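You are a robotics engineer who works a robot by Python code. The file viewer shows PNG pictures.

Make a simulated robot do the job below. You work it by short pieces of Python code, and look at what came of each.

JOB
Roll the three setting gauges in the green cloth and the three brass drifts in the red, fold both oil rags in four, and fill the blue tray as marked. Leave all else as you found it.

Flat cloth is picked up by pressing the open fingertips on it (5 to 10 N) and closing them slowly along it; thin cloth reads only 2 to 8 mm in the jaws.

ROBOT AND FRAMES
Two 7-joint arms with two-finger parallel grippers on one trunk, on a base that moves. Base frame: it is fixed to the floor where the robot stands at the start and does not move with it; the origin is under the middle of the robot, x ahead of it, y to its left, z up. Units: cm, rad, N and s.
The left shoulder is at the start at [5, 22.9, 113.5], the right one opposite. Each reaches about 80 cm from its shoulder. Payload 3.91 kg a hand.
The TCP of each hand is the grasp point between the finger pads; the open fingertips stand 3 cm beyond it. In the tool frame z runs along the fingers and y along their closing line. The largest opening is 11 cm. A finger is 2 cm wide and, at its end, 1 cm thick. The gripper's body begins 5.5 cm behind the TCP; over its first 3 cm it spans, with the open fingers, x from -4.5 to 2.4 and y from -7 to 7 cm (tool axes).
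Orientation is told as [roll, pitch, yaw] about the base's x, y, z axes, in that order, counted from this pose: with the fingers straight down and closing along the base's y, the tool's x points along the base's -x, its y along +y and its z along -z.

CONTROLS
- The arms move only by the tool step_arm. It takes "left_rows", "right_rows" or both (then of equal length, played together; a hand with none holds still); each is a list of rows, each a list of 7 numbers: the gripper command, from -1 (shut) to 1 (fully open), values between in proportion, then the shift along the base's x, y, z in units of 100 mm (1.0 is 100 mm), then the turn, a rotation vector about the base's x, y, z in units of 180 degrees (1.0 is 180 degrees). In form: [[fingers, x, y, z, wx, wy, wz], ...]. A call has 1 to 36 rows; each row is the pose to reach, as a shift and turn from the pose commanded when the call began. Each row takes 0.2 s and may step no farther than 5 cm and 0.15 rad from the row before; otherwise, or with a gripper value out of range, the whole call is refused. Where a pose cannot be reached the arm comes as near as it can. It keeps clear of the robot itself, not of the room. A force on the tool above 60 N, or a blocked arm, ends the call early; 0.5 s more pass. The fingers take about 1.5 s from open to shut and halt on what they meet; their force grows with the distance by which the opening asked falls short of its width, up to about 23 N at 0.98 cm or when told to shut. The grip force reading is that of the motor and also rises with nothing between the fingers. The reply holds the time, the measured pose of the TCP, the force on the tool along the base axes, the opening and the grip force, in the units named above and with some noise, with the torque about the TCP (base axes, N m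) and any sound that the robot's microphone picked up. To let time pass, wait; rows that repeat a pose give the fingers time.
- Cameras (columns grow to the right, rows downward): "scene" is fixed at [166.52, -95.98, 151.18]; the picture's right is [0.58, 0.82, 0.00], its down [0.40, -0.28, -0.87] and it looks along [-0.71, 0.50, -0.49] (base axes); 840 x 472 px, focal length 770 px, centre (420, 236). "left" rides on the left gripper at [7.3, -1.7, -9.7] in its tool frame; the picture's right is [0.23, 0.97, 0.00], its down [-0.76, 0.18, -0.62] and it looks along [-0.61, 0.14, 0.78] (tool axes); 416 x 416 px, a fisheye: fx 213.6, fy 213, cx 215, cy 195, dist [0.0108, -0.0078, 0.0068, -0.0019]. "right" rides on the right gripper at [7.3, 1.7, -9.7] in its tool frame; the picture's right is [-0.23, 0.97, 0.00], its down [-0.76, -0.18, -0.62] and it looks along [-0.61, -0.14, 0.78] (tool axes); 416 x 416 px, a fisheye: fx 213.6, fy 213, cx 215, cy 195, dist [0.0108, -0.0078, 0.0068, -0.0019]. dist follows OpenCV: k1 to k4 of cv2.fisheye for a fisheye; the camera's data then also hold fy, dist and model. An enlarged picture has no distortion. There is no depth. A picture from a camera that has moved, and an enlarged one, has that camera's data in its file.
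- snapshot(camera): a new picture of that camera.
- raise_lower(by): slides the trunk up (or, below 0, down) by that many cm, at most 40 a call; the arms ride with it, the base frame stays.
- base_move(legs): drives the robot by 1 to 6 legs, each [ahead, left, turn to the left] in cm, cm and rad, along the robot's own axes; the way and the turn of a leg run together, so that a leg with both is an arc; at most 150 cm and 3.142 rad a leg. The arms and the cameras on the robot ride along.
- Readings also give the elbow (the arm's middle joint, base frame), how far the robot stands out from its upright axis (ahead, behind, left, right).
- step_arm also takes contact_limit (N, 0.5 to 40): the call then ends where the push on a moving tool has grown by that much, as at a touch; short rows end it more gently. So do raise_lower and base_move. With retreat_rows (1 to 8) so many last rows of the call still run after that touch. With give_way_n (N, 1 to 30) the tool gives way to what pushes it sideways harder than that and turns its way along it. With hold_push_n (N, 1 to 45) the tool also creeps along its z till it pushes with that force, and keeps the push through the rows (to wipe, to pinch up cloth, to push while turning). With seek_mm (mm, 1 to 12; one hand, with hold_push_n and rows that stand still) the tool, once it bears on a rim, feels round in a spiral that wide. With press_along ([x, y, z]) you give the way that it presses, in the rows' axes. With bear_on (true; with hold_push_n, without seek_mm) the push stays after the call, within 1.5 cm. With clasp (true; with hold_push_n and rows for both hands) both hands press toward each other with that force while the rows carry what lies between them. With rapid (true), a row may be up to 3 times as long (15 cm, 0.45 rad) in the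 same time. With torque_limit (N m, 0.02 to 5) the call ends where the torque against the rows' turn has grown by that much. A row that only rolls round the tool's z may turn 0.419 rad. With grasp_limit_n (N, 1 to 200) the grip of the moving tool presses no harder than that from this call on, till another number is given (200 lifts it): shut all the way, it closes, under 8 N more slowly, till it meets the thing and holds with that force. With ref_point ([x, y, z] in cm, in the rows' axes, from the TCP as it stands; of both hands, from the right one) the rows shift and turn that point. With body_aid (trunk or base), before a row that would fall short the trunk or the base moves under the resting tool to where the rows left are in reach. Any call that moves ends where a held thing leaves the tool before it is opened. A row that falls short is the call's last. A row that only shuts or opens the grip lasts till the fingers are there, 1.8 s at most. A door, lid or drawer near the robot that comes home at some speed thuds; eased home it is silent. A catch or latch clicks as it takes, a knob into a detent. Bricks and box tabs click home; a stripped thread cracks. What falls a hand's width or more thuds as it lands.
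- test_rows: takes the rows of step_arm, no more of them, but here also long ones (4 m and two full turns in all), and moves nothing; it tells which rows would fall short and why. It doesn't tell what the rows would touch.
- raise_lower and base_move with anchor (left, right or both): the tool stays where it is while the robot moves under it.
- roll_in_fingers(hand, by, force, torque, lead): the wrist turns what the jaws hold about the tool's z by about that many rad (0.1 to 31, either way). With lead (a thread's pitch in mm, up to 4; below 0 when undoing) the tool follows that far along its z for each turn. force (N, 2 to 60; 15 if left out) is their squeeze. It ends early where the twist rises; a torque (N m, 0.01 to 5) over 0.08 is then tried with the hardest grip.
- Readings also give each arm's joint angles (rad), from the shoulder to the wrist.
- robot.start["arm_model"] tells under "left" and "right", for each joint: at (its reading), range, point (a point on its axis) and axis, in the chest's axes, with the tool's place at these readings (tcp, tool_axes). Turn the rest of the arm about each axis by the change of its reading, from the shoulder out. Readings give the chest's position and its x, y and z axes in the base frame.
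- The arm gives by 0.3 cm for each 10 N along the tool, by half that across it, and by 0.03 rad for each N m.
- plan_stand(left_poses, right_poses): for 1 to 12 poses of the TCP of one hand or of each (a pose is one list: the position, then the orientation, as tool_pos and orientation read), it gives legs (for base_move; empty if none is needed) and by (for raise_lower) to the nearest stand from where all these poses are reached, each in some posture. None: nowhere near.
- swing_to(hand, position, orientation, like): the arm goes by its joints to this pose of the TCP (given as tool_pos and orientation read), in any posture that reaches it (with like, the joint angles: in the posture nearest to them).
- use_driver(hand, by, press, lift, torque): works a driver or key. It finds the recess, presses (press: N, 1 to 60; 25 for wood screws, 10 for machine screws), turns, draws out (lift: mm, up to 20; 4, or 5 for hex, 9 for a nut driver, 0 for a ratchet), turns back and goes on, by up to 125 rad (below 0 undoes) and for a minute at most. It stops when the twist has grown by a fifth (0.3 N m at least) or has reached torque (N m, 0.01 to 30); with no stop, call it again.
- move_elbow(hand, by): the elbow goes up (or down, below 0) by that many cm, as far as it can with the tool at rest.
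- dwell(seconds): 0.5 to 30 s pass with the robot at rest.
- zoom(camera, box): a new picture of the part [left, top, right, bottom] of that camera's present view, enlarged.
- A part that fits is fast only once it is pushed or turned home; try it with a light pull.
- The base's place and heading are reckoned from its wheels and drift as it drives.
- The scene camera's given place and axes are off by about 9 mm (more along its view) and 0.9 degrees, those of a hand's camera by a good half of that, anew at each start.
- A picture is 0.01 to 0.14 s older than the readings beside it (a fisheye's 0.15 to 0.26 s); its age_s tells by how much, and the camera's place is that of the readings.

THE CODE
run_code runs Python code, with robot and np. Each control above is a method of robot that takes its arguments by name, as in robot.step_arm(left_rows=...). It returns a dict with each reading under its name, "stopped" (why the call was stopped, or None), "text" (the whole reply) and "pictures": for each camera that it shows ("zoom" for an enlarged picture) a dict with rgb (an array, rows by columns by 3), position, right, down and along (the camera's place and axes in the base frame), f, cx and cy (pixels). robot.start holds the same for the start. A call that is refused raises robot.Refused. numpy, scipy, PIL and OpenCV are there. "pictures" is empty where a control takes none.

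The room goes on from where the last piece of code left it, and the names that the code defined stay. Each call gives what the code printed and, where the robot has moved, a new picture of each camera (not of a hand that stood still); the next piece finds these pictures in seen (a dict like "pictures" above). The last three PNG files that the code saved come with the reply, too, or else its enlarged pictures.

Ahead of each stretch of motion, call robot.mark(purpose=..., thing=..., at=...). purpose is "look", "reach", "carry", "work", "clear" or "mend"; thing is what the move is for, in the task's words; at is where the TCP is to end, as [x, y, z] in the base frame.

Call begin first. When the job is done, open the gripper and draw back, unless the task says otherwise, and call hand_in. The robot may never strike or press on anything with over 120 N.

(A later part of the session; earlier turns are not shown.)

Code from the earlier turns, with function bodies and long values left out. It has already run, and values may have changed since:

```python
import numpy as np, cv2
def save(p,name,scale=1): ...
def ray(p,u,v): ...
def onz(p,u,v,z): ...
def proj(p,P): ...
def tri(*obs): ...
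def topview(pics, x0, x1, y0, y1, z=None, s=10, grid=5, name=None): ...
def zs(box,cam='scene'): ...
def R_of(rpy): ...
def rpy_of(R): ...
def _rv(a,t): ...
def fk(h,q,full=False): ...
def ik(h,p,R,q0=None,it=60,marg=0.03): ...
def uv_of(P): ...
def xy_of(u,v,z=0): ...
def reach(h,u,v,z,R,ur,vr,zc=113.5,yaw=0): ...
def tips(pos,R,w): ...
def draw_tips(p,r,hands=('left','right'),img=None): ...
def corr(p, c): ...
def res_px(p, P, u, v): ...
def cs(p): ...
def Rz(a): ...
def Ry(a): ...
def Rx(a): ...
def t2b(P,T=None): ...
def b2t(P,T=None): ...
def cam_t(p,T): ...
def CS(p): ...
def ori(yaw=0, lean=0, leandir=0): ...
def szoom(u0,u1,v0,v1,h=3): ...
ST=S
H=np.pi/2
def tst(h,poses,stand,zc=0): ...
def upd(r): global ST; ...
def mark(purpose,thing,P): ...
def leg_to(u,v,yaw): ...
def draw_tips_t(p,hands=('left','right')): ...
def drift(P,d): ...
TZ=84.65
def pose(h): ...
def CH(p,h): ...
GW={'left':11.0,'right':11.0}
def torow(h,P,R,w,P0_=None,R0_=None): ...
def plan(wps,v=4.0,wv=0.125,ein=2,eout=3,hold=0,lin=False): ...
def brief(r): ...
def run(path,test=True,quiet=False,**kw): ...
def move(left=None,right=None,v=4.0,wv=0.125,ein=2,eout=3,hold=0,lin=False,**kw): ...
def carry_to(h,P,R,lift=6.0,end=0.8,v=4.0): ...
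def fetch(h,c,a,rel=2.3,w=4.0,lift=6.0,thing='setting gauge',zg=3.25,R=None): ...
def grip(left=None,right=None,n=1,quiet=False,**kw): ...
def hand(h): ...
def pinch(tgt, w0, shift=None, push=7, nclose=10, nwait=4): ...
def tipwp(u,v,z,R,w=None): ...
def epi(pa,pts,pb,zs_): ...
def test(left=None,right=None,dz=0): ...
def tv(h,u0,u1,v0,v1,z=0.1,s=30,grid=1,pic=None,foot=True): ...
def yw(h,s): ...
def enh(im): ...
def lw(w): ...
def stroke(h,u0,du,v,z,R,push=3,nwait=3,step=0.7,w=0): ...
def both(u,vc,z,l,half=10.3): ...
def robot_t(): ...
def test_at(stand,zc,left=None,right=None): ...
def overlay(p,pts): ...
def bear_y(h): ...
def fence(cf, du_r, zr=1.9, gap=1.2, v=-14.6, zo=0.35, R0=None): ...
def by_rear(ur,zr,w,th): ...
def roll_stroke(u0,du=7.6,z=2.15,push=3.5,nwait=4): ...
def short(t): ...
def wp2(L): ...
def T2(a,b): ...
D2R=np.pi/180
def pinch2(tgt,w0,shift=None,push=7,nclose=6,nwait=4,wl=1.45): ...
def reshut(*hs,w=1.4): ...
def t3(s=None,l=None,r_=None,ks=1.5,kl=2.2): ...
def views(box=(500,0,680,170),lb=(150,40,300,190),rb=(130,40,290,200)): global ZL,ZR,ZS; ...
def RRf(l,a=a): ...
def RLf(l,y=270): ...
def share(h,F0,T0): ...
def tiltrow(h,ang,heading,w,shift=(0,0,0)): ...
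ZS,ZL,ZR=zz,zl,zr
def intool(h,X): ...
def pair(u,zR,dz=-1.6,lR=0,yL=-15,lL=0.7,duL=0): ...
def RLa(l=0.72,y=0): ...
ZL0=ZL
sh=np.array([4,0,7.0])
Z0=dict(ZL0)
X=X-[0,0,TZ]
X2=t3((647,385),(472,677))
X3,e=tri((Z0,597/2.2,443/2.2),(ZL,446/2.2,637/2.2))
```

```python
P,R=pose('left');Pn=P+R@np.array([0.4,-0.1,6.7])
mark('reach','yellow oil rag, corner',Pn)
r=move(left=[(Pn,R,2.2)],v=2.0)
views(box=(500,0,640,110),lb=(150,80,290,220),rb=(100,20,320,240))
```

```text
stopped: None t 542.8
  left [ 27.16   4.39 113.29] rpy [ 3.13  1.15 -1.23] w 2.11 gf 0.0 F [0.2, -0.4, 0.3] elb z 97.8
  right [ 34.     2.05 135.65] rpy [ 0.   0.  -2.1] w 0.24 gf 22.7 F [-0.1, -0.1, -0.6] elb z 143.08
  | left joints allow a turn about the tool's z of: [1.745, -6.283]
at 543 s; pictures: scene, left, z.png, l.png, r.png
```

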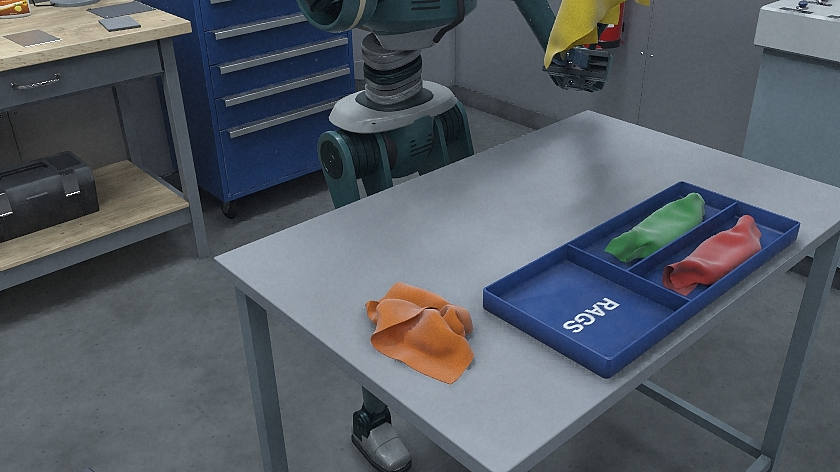

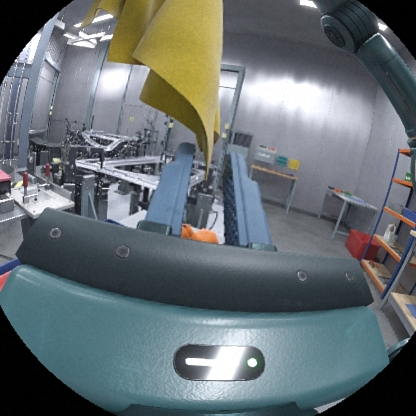

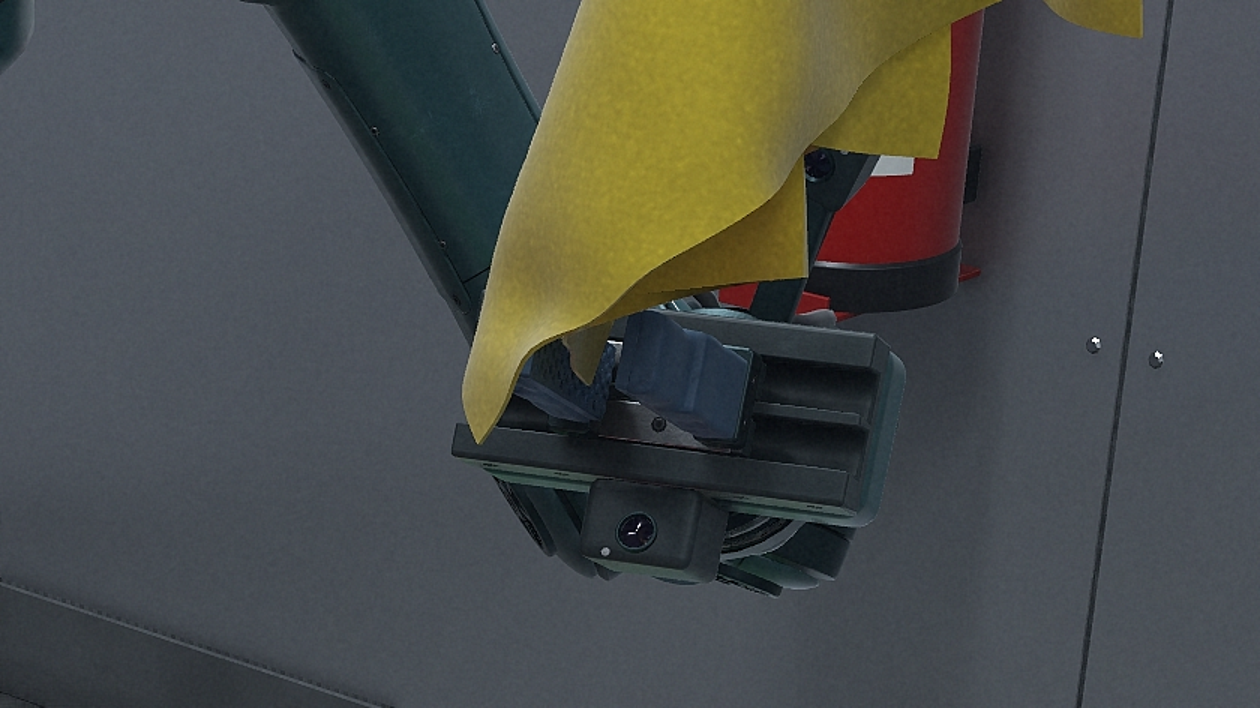

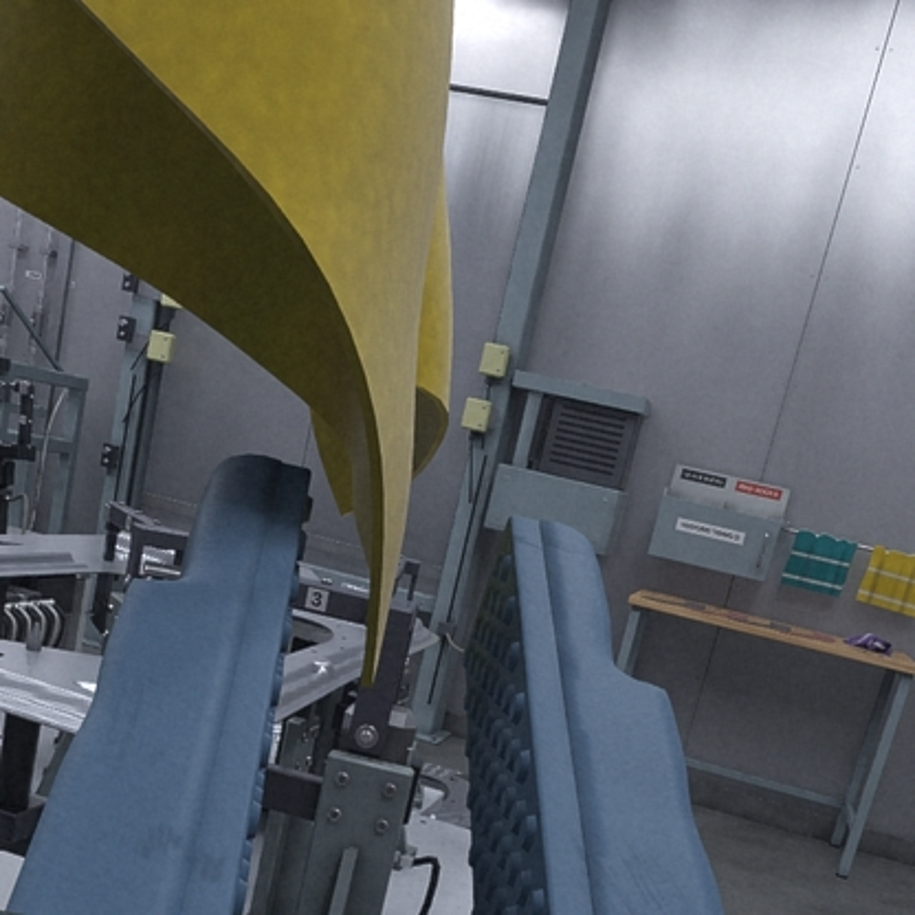

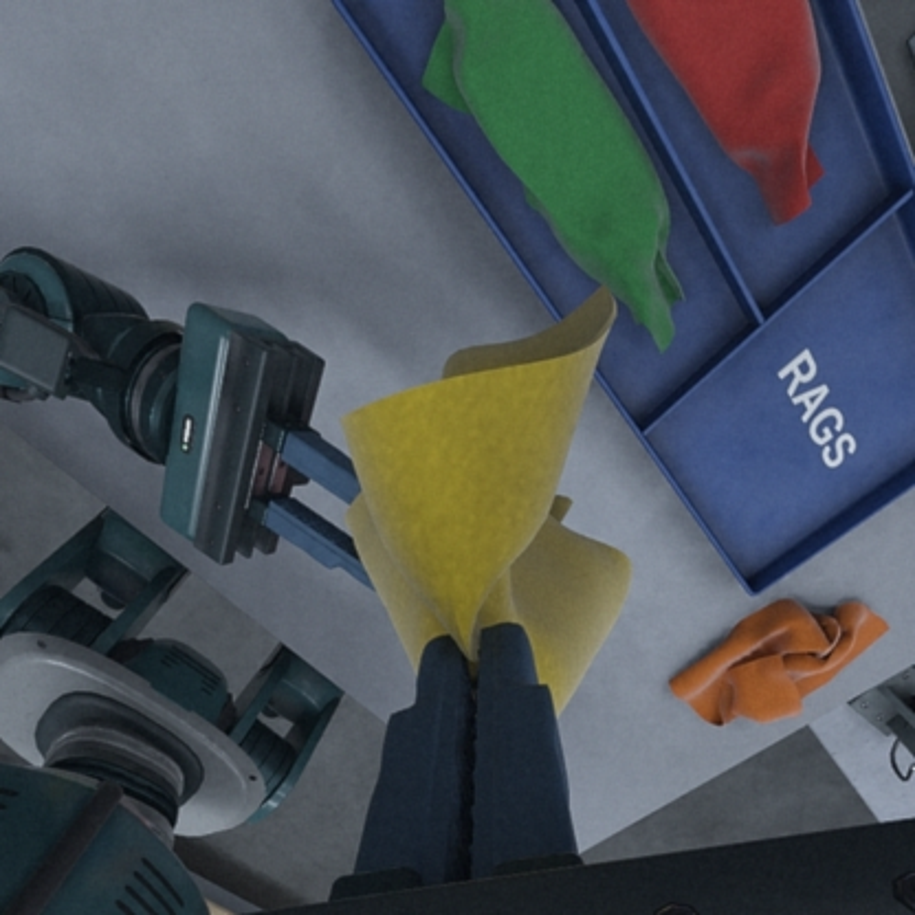

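```python
X,e=t3((590,385),(368,686));print(X,e,intool('left',X))
r=grip(left=0,n=2)
print(robot.start.keys())
```

```text
[27.94  3.   28.57] [0.21, 0.21] [-0.7  -0.26 -1.6 ]
stopped: None t 544.0
  left [ 27.12   4.43 113.29] rpy [ 3.13  1.15 -1.23] w 0.19 gf 23.1 F [0.4, 0.0, 0.4] elb z 97.8
  right [ 34.     2.04 135.65] rpy [ 0.   0.  -2.1] w 0.24 gf 23.4 F [0.0, 0.0, -0.7] elb z 143.08
  | left joints allow a turn about the tool's z of: [1.745, -6.283]
dict_keys(['stopped', 'text', 'time_s', 'left_tool_pos', 'left_orientation', 'left_wrist_force', 'left_ft_torque', 'left_grip_width', 'left_finger_force', 'left_joint angles', 'left_elbow', 'right_tool_pos', 'right_orientation', 'right_wrist_force', 'right_ft_torque', 'right_grip_width', 'right_finger_force', 'right_joint angles', 'right_elbow', 'trunk travel left (down, up)', 'robot x, y, heading', 'stands out', 'chest position', 'chest axes', 'pictures', 'arm_model'])
at 544 s; pictures: scene, left
```

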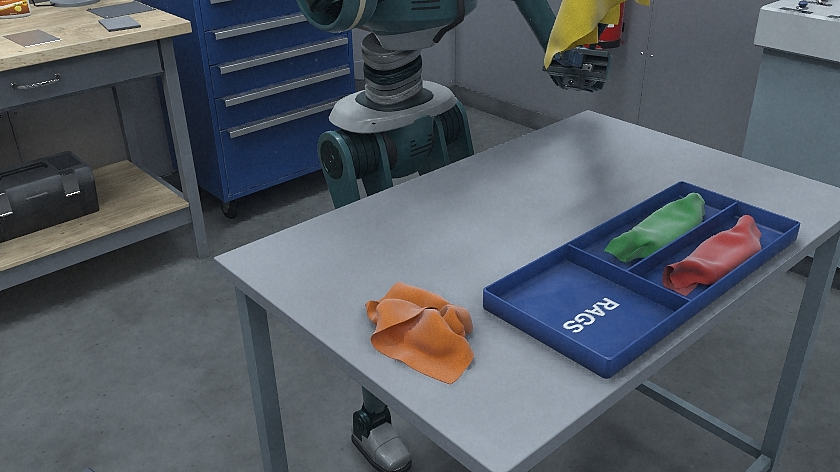

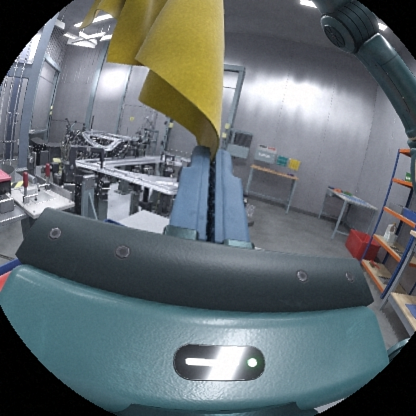

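```python
RL1=ori(100*D2R,1.2,100*D2R);RR1=ori(-105*D2R,0.25,-H)
a=tipwp(29,7,35,RL1,0);b=tipwp(32,-7,42,RR1,0)
mark('work','yellow oil rag',a[0])
r=move(left=[a],right=[b],v=3.0,eout=2,quiet=True)
r=grip(right=3,quiet=True)
a=tipwp(30,14,38,ori(H,0.0,H),0);b=tipwp(28,-14,25,ori(-H,1.05,-H),2.4)
mark('reach','yellow oil rag, second corner',b[0])
r=move(left=[a],right=[b],v=3.0,hold=4)
views(box=(500,0,720,200),lb=(100,20,320,240),rb=(70,0,350,280))
```

```text
stopped: None t 551.8
  left [ 30.02  14.03 125.72] rpy [ 0.   -0.01  1.56] w 0.19 gf 23.0 F [0.1, -0.1, -0.3] elb z 142.4
  right [ 27.96 -16.58 111.16] rpy [ 0.01  1.05 -1.56] w 2.43 gf 0.0 F [0.1, 0.2, 0.3] elb z 122.88
  | left joints allow a turn about the tool's z of: [2.618, -3.84]
  | right joints allow a turn about the tool's z of: [4.712, -1.745]
at 555 s; pictures: scene, right, left, z.png, l.png, r.png
```

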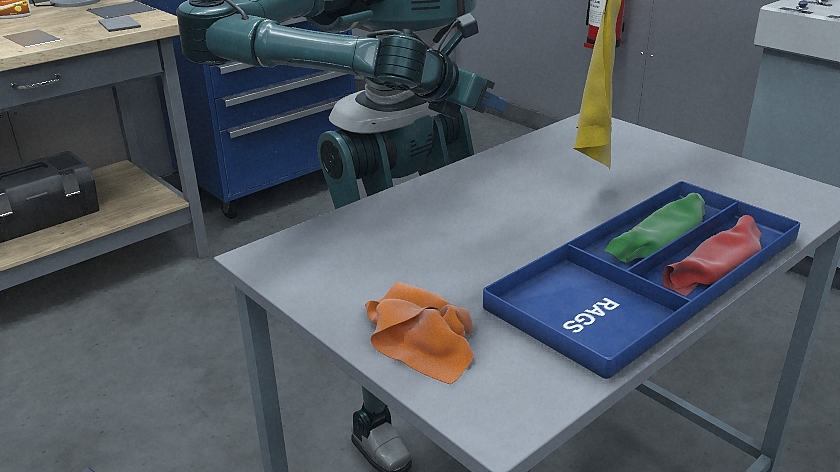

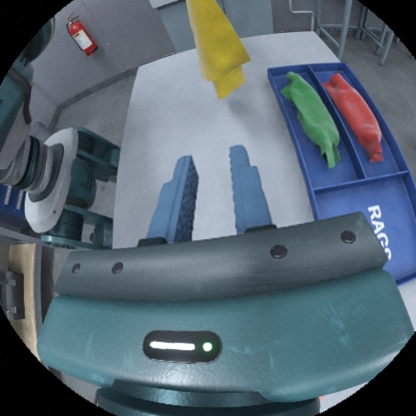

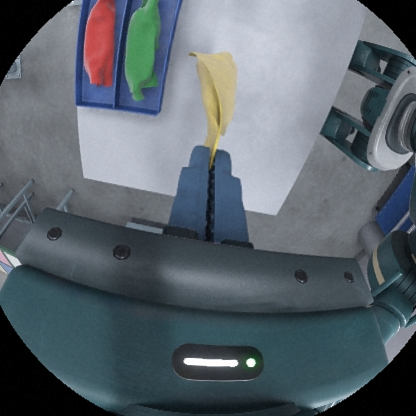

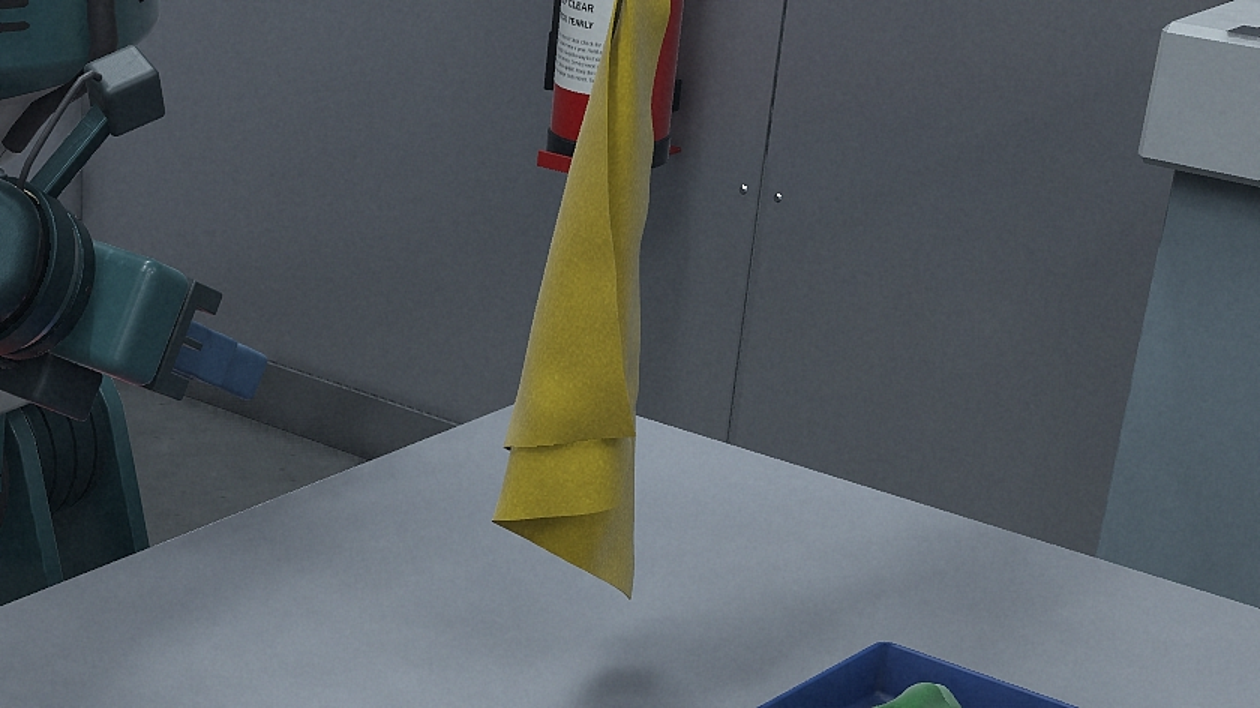

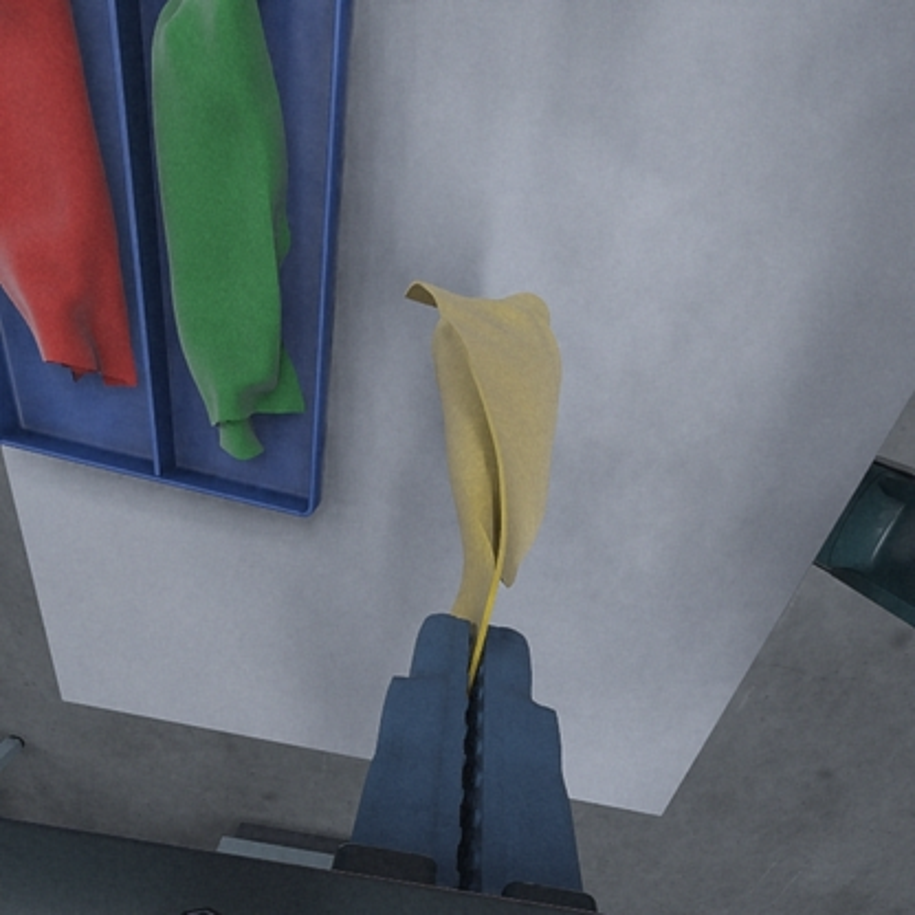

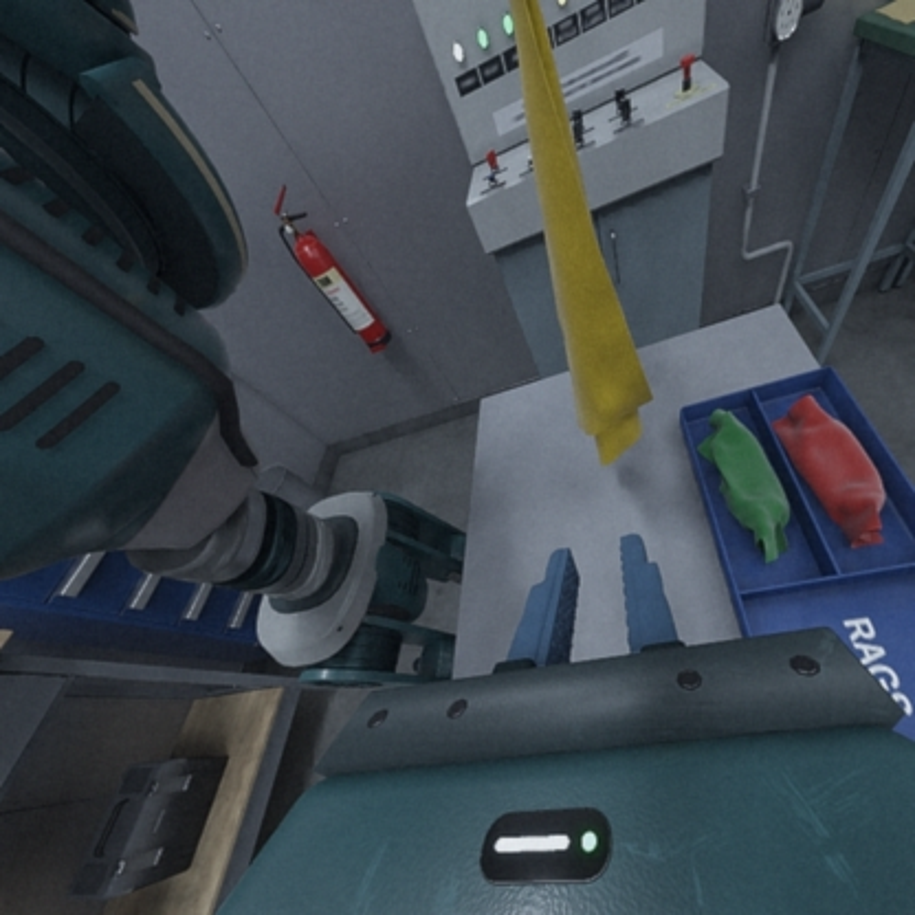

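```python
views(box=(540,90,680,170),lb=(180,35,260,115),rb=(185,30,265,110))
```

```text
at 556 s; pictures: z.png, l.png, r.png
```

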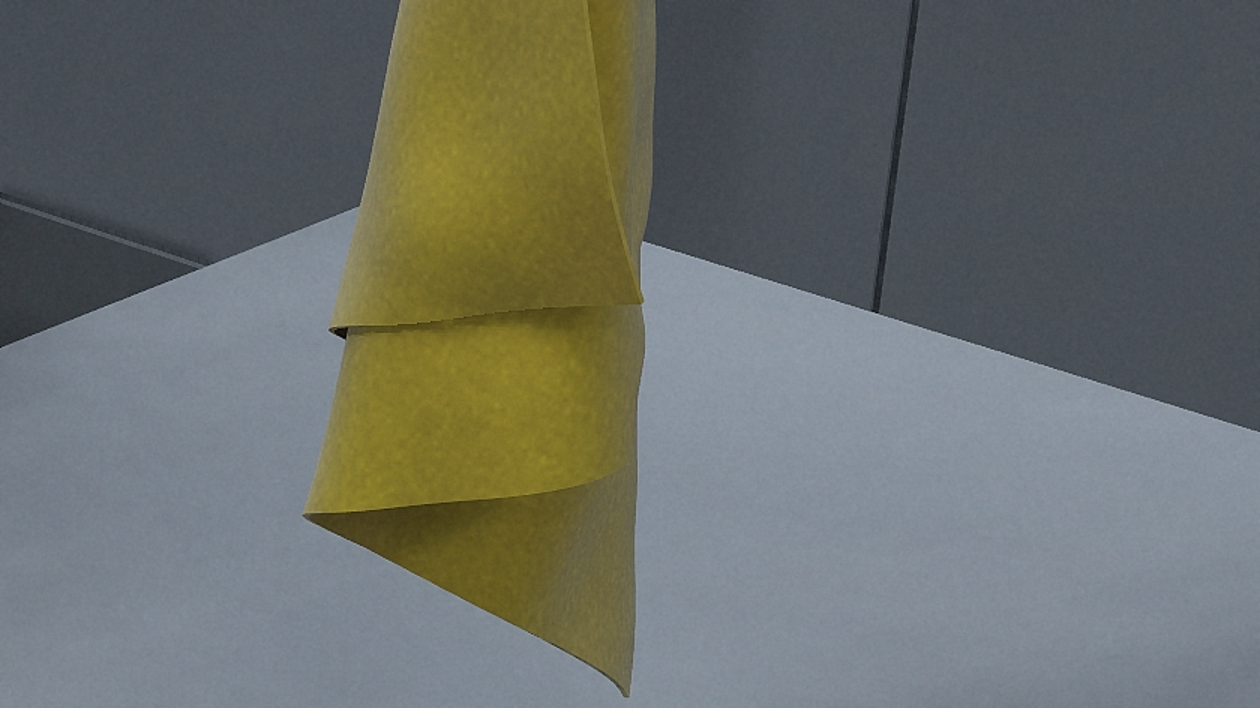

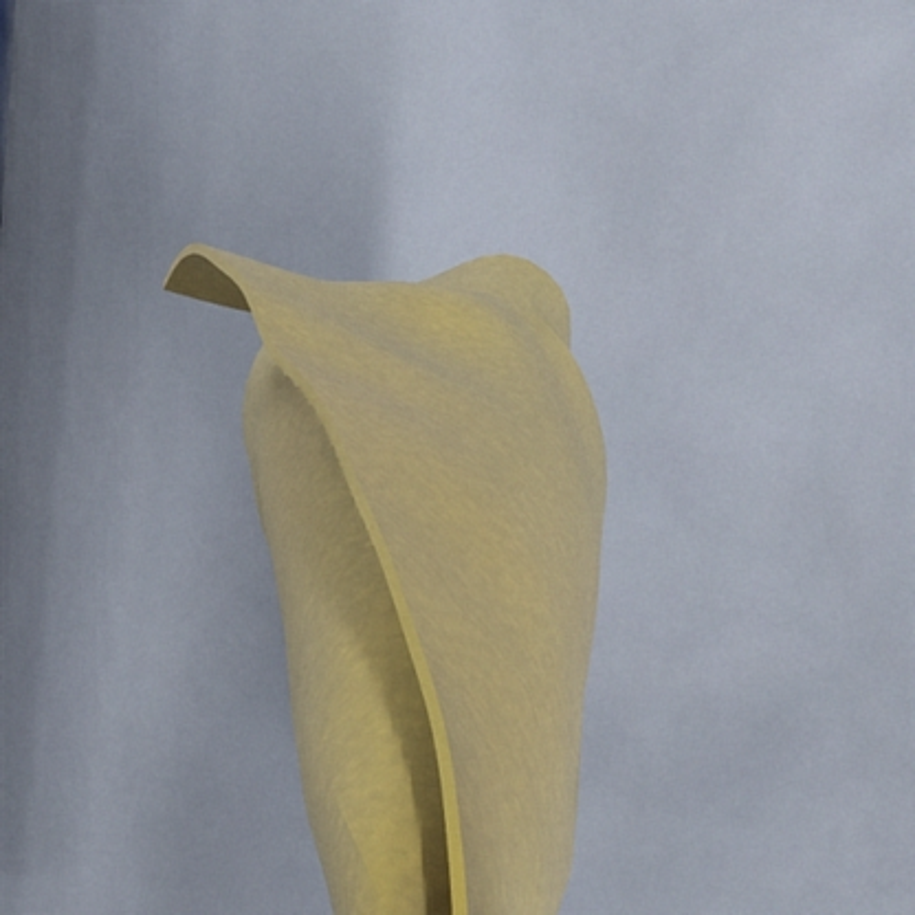

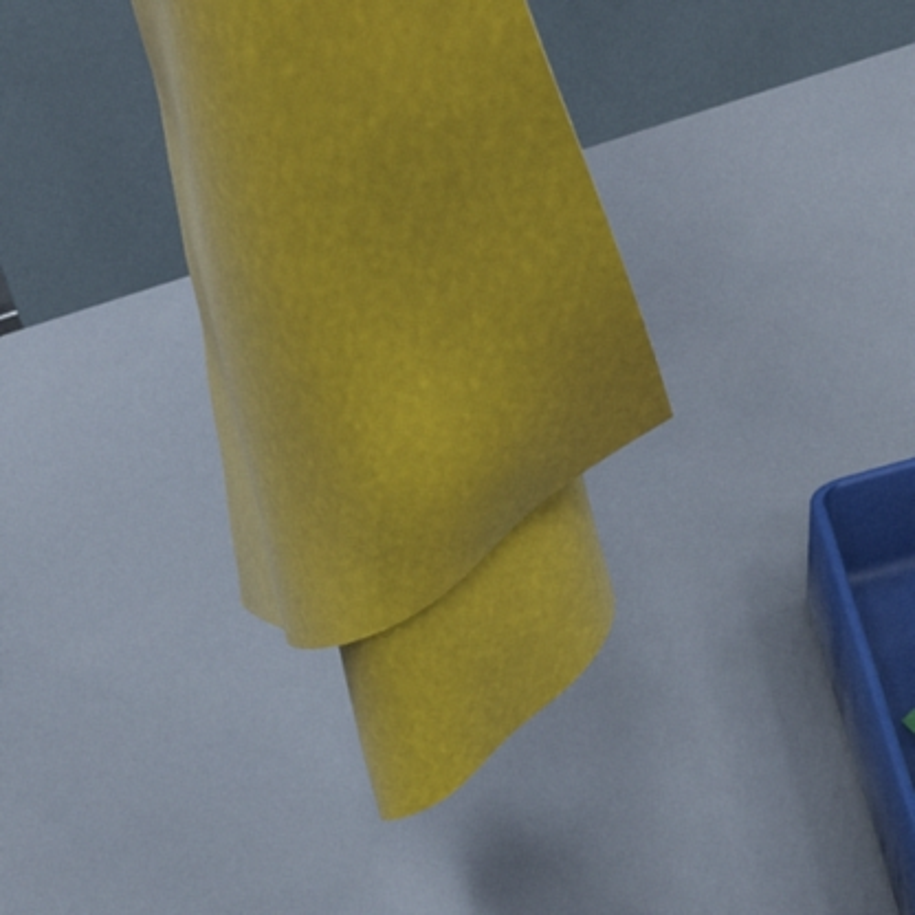

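```python
X,e=t3((643,302),(165,290),(672,415));print(X,e)
print(t3((643,302),None,(672,415)),t3(None,(165,290),(672,415)))
# points on the lower edge / upper edge via epipolar search
def epi(Za,pa,ka,Zb,poly,kb):
    best=None
    poly=np.array(poly,float)
    for i in range(len(poly)-1):
        for t in np.linspace(0,1,40):
            q=poly[i]*(1-t)+poly[i+1]*t
            Y,e=tri((Za,pa[0]/ka,pa[1]/ka),(Zb,q[0]/kb,q[1]/kb))
            if best is None or max(e)<best[0]: best=(max(e),Y-[0,0,TZ],q)
    return best
low_s=[(643,302),(560,307),(470,316),(400,324),(332,329)]
for p in [(583,470),(500,540),(420,612),(340,645)]: print(epi(ZR,p,2.2,ZS,low_s,1.5))
up_s=[(643,302),(625,235),(605,130),(587,0)]
for p in [(645,320),(600,200),(560,90)]: print(epi(ZR,p,2.2,ZS,up_s,1.5))
```

```text
[34.84  8.98 17.25] [0.1, 0.12, 0.15]
(array([34.78,  8.93, 17.26]), [0.11, 0.11]) (array([34.88,  9.04, 17.06]), [0.1, 0.1])
(0.0, array([33.04,  8.51, 16.86]), array([550.77, 307.92]))
(0.0, array([31.34,  8.02, 16.32]), array([462.82, 316.82]))
(0.0, array([29.62,  7.31, 15.84]), array([368.62, 326.31]))
(0.09, array([27.96,  8.29, 14.97]), array([332., 329.]))
(0.0, array([34.3 ,  8.72, 18.99]), array([621.92, 218.85]))
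(0.01, array([33.63,  8.64, 21.04]), array([602.23, 110.  ]))
(0.01, array([33.12,  8.71, 22.58]), array([590.69,  26.67]))
at 556 s; pictures: none, as the robot has not moved
```

```python
a=tipwp(32,14,38,ori(0),0)
C=np.array([32-5.02,14-4.84,17.25]);RRh=ori(-75*D2R,1.37,-75*D2R)
tp=C+RRh@np.array([0.7,0,-4.5])
b=tipwp(*tp,RRh,2.2)
mark('reach','yellow oil rag, second corner',b[0])
r=move(left=[a],right=[b],v=3.0,wv=0.11,hold=5)
views(box=(520,50,680,160),lb=(150,20,290,160),rb=(150,60,290,200))
```

```text
stopped: None t 560.5
  left [ 31.99  13.99 125.61] rpy [-0.  0.  0.] w 0.19 gf 23.4 F [0.0, 0.2, 0.3] elb z 138.59
  right [ 28.79   2.13 104.04] rpy [-0.02  1.37 -1.33] w 2.13 gf 0.1 F [0.4, 0.3, 0.2] elb z 114.59
  | left joints allow a turn about the tool's z of: [0.873, -5.411]
  | right joints allow a turn about the tool's z of: [5.411, -1.571]
at 561 s; pictures: scene, right, left, z.png, l.png, r.png
```

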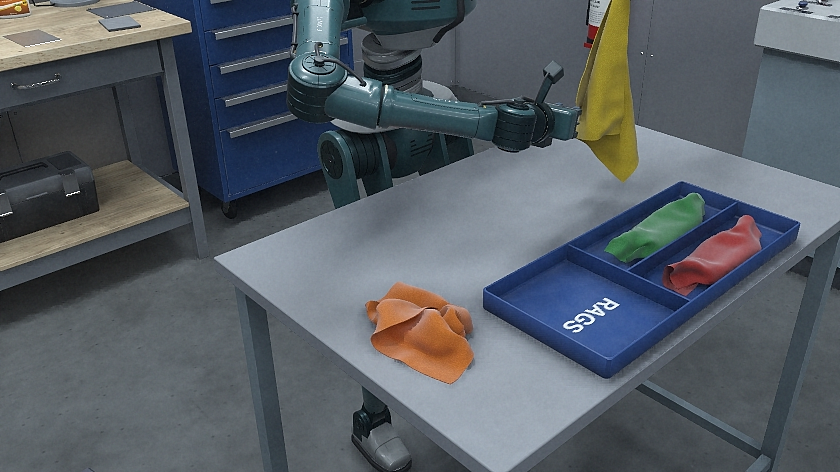

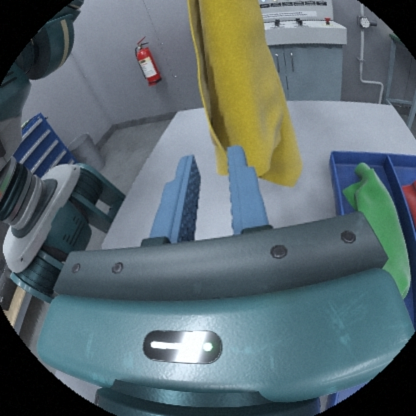

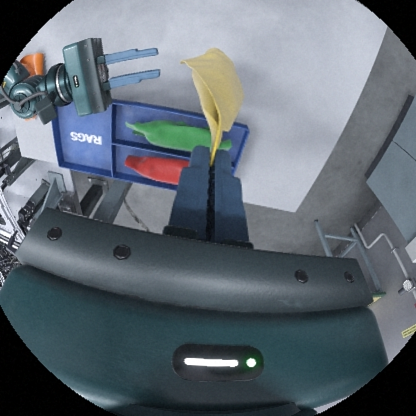

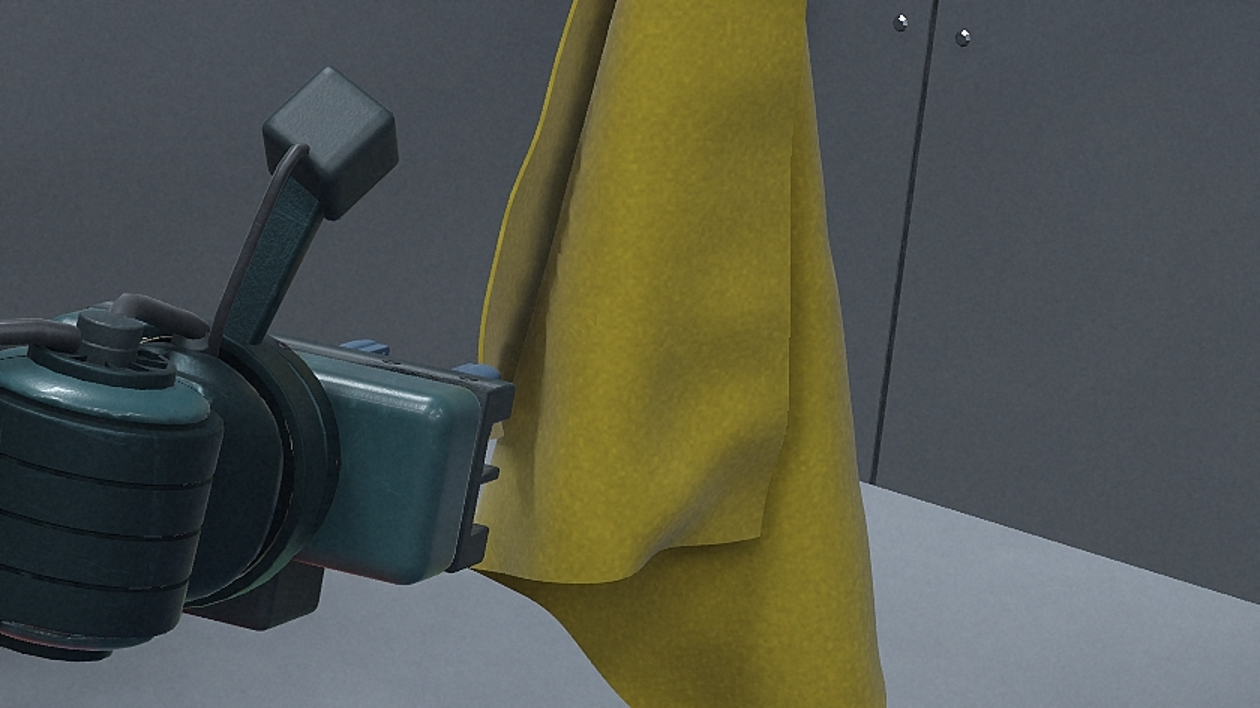

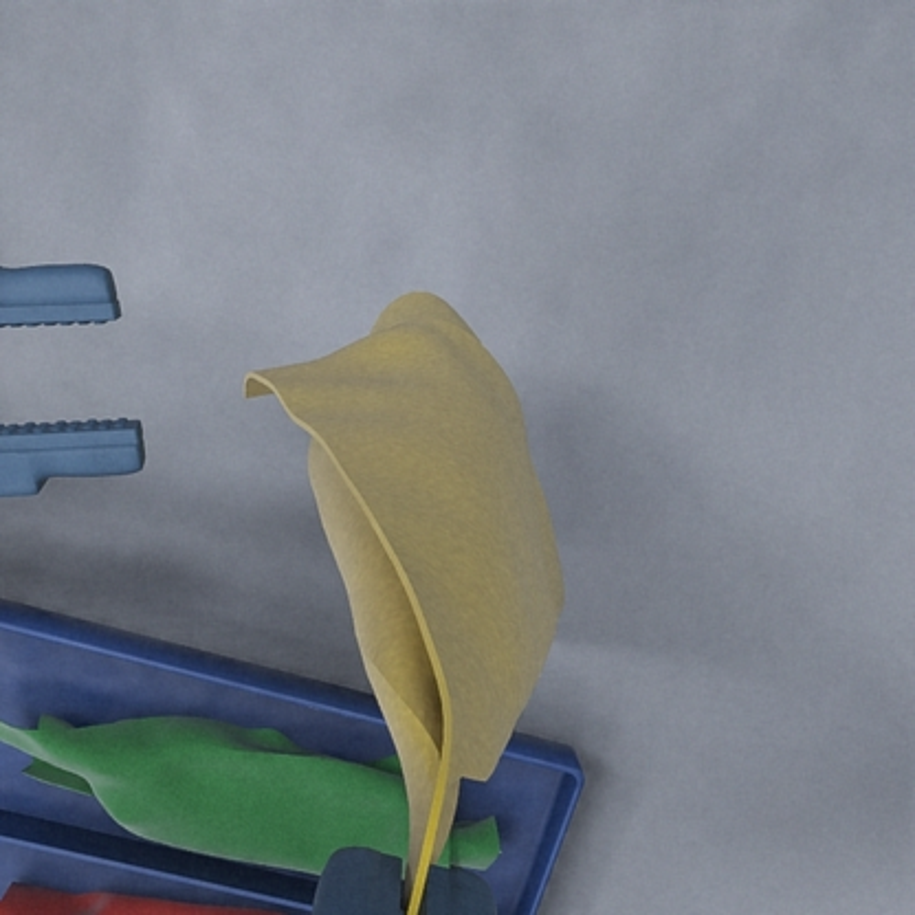

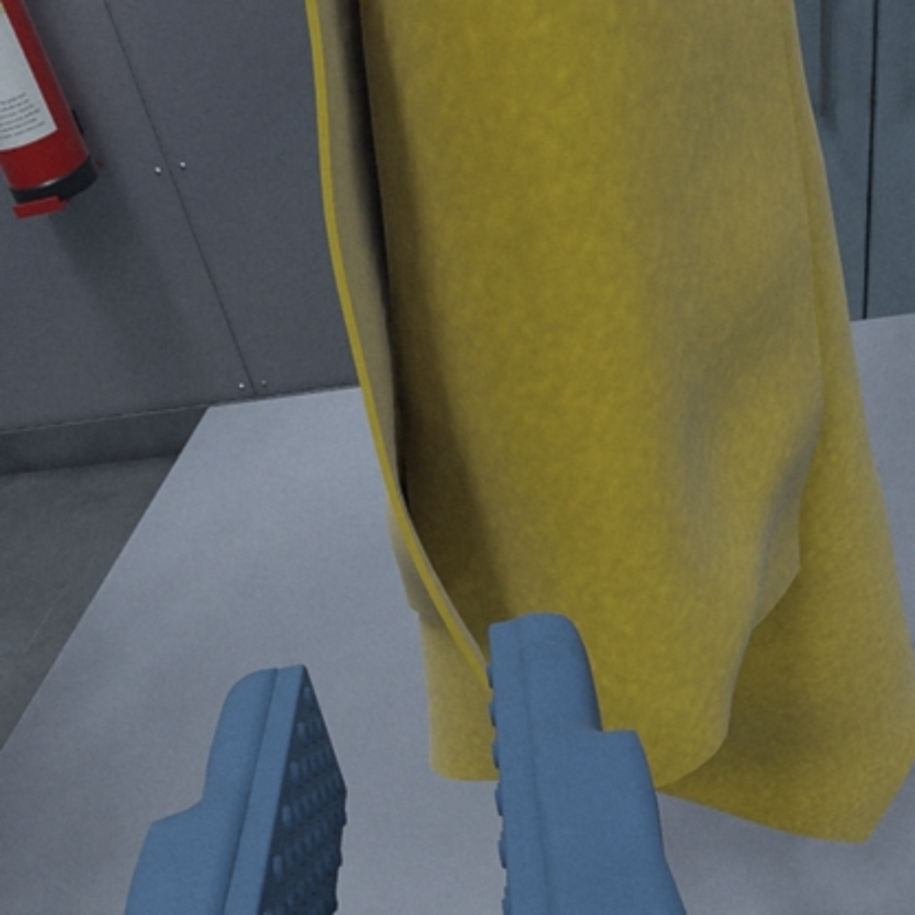

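```python
for q in [(490,675),(500,685),(510,698)]:
    X,e=t3(None,(246,398),q);print(X,e,intool('right',X))
up_l=[(246,398),(245,380),(252,372),(275,388),(300,420),(320,440),(355,490)]
for p in [(470,652),(440,600),(405,530),(380,440)]:
    b=epi(ZR,p,2.2,ZL,up_l,2.2);print(b,intool('right',b[1]))
# right fingertips as seen from left camera
print(proj(ZL,np.array([pose('right')[0]+pose('right')[1]@np.array([1,s*1.07,3]) for s in (-1,1)]))*2.2)
print(proj(ZR,np.array([pose('right')[0]+pose('right')[1]@np.array([1,s*1.07,3]) for s in (-1,1)]))*2.2)
```

```text
[28.27  7.95 16.9 ] [0.15, 0.15] [-1.26  1.    3.15]
[28.34  7.94 16.69] [0.1, 0.1] [-1.47  1.07  3.16]
[28.41  7.92 16.42] [0.05, 0.05] [-1.74  1.13  3.18]
(0.0, array([27.86,  8.06, 17.23]), array([248.59, 375.9 ])) [-0.9   0.62  3.29]
(0.07, array([27.61,  8.23, 18.11]), array([251.82, 372.21])) [0.01 0.43 3.34]
(0.17, array([27.44,  8.35, 19.29]), array([251.28, 372.82])) [1.2  0.29 3.25]
(0.15, array([27.35,  8.55, 20.56]), array([251.82, 372.21])) [2.49 0.25 3.2 ]
[[110.79 300.12]
 [129.05 404.76]]
[[308.46 667.38]
 [481.36 630.76]]
at 561 s; pictures: none, as the robot has not moved
```

```python
P,R=pose('right');P1=P+R@np.array([-0.6,0.6,2.0]);Pn=P+R@np.array([-0.7,0.55,5.0])
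mark('reach','yellow oil rag, second corner',Pn)
r=move(right=[(P1,R,1.8),(Pn,R,1.8)],v=1.5)
views(box=(520,50,680,160),lb=(150,20,250,120),rb=(160,100,260,200))
```

```text
stopped: None t 562.7
  left [ 31.98  13.98 125.61] rpy [-0.  0.  0.] w 0.19 gf 22.7 F [0.0, 0.3, 0.1] elb z 138.59
  right [ 28.11   6.87 102.3 ] rpy [ 0.02  1.37 -1.3 ] w 1.84 gf 0.1 F [0.4, 0.0, 0.3] elb z 113.0
  | right joints allow a turn about the tool's z of: [5.411, -1.571]
at 563 s; pictures: scene, right, z.png, l.png, r.png
```

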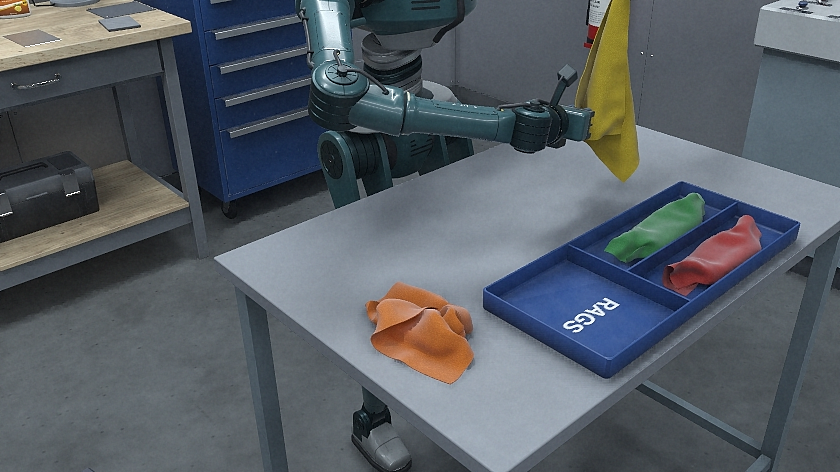

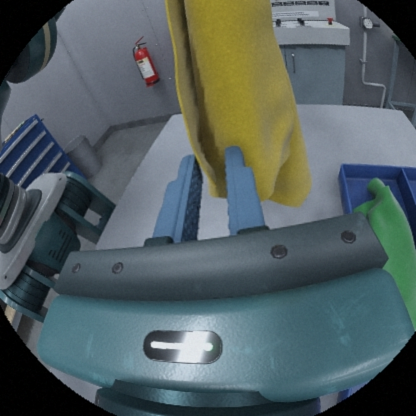

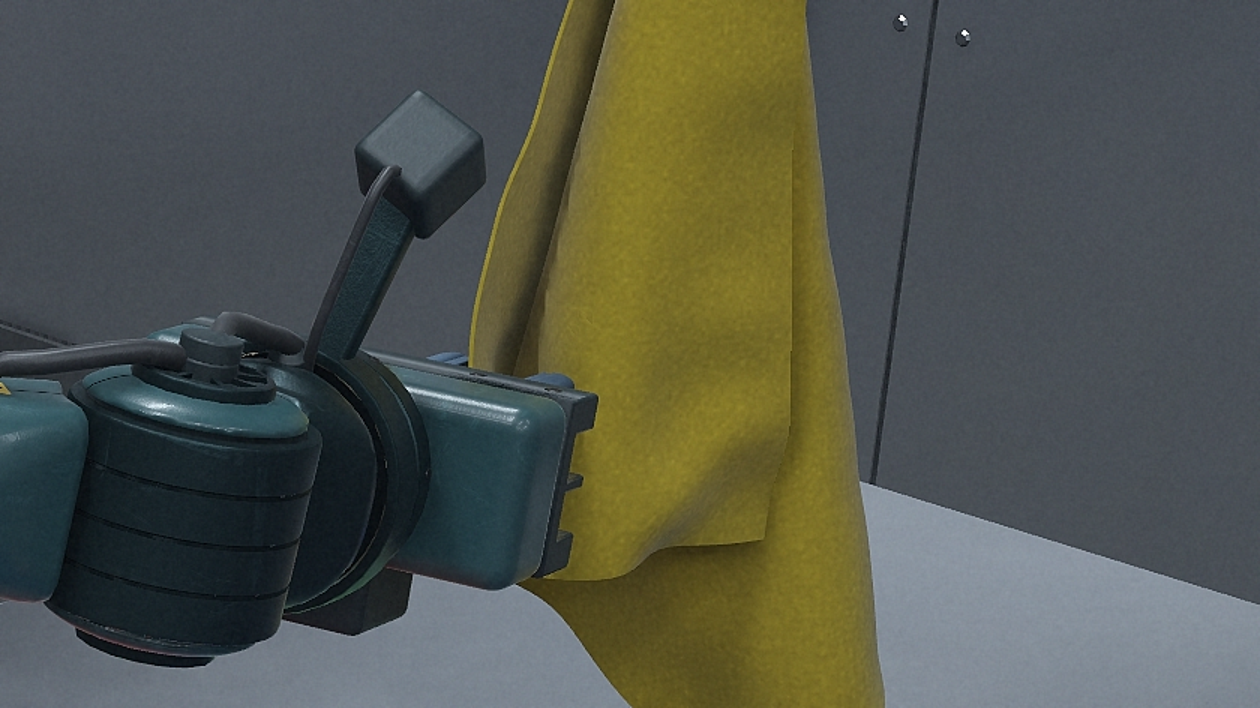

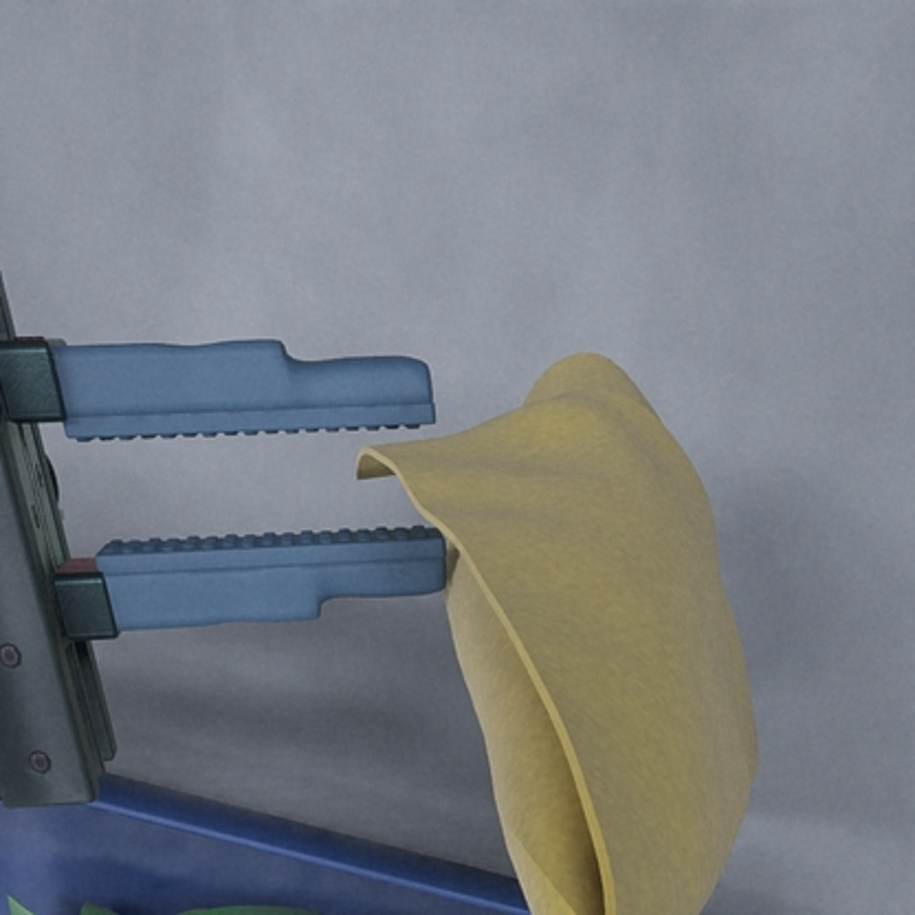

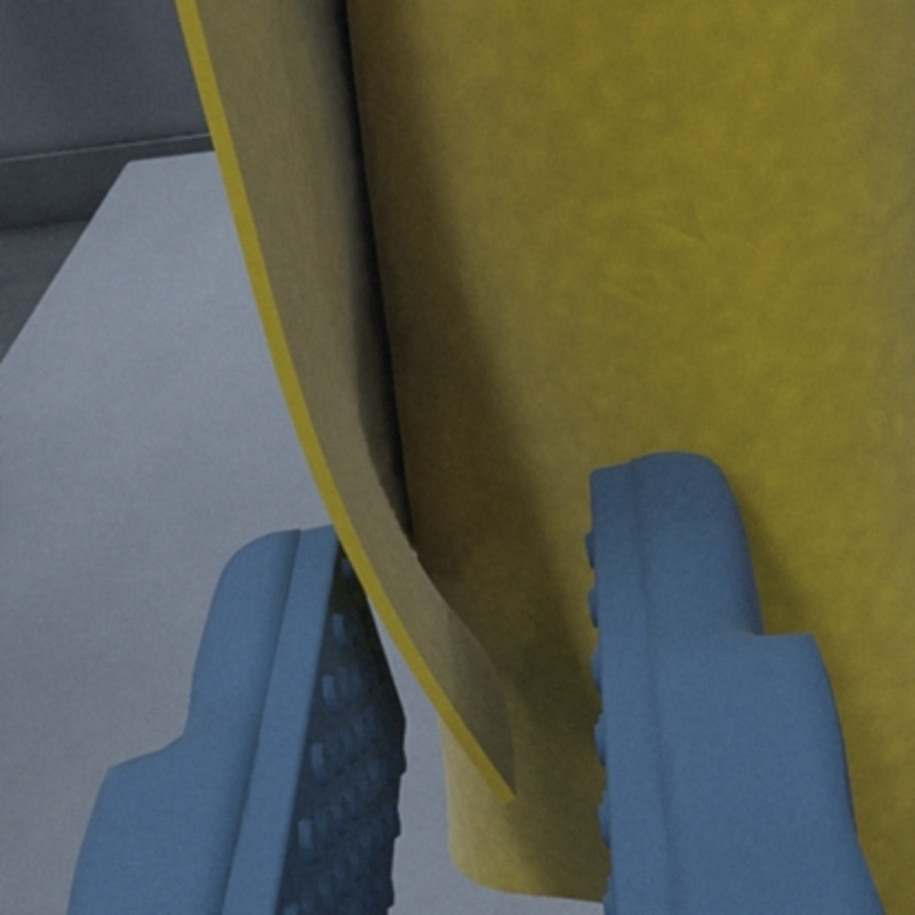

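```python
X,e=t3(None,(358,478),(510,800));print(X,e,intool('right',X))
P,R=pose('right');Pn=P+R@np.array([0,-0.15,0.35])
r=run({'right':[(Pn,R,1.3),(Pn,R,0),(Pn,R,0),(Pn,R,0)]},test=False)
views(box=(520,50,680,160),lb=(150,20,250,120),rb=(160,100,260,200))
```

```text
[27.94  8.08 16.71] [0.17, 0.17] [-0.67  0.14 -1.63]
stopped: None t 564.3
  left [ 31.99  13.99 125.61] rpy [-0.  0.  0.] w 0.19 gf 23.1 F [0.0, 0.2, 0.2] elb z 138.59
  right [ 27.94   7.16 102.28] rpy [-0.01  1.37 -1.32] w 0.19 gf 23.1 F [0.4, 0.4, 0.2] elb z 112.89
  | right joints allow a turn about the tool's z of: [5.411, -1.571]
at 565 s; pictures: scene, right, z.png, l.png, r.png
```

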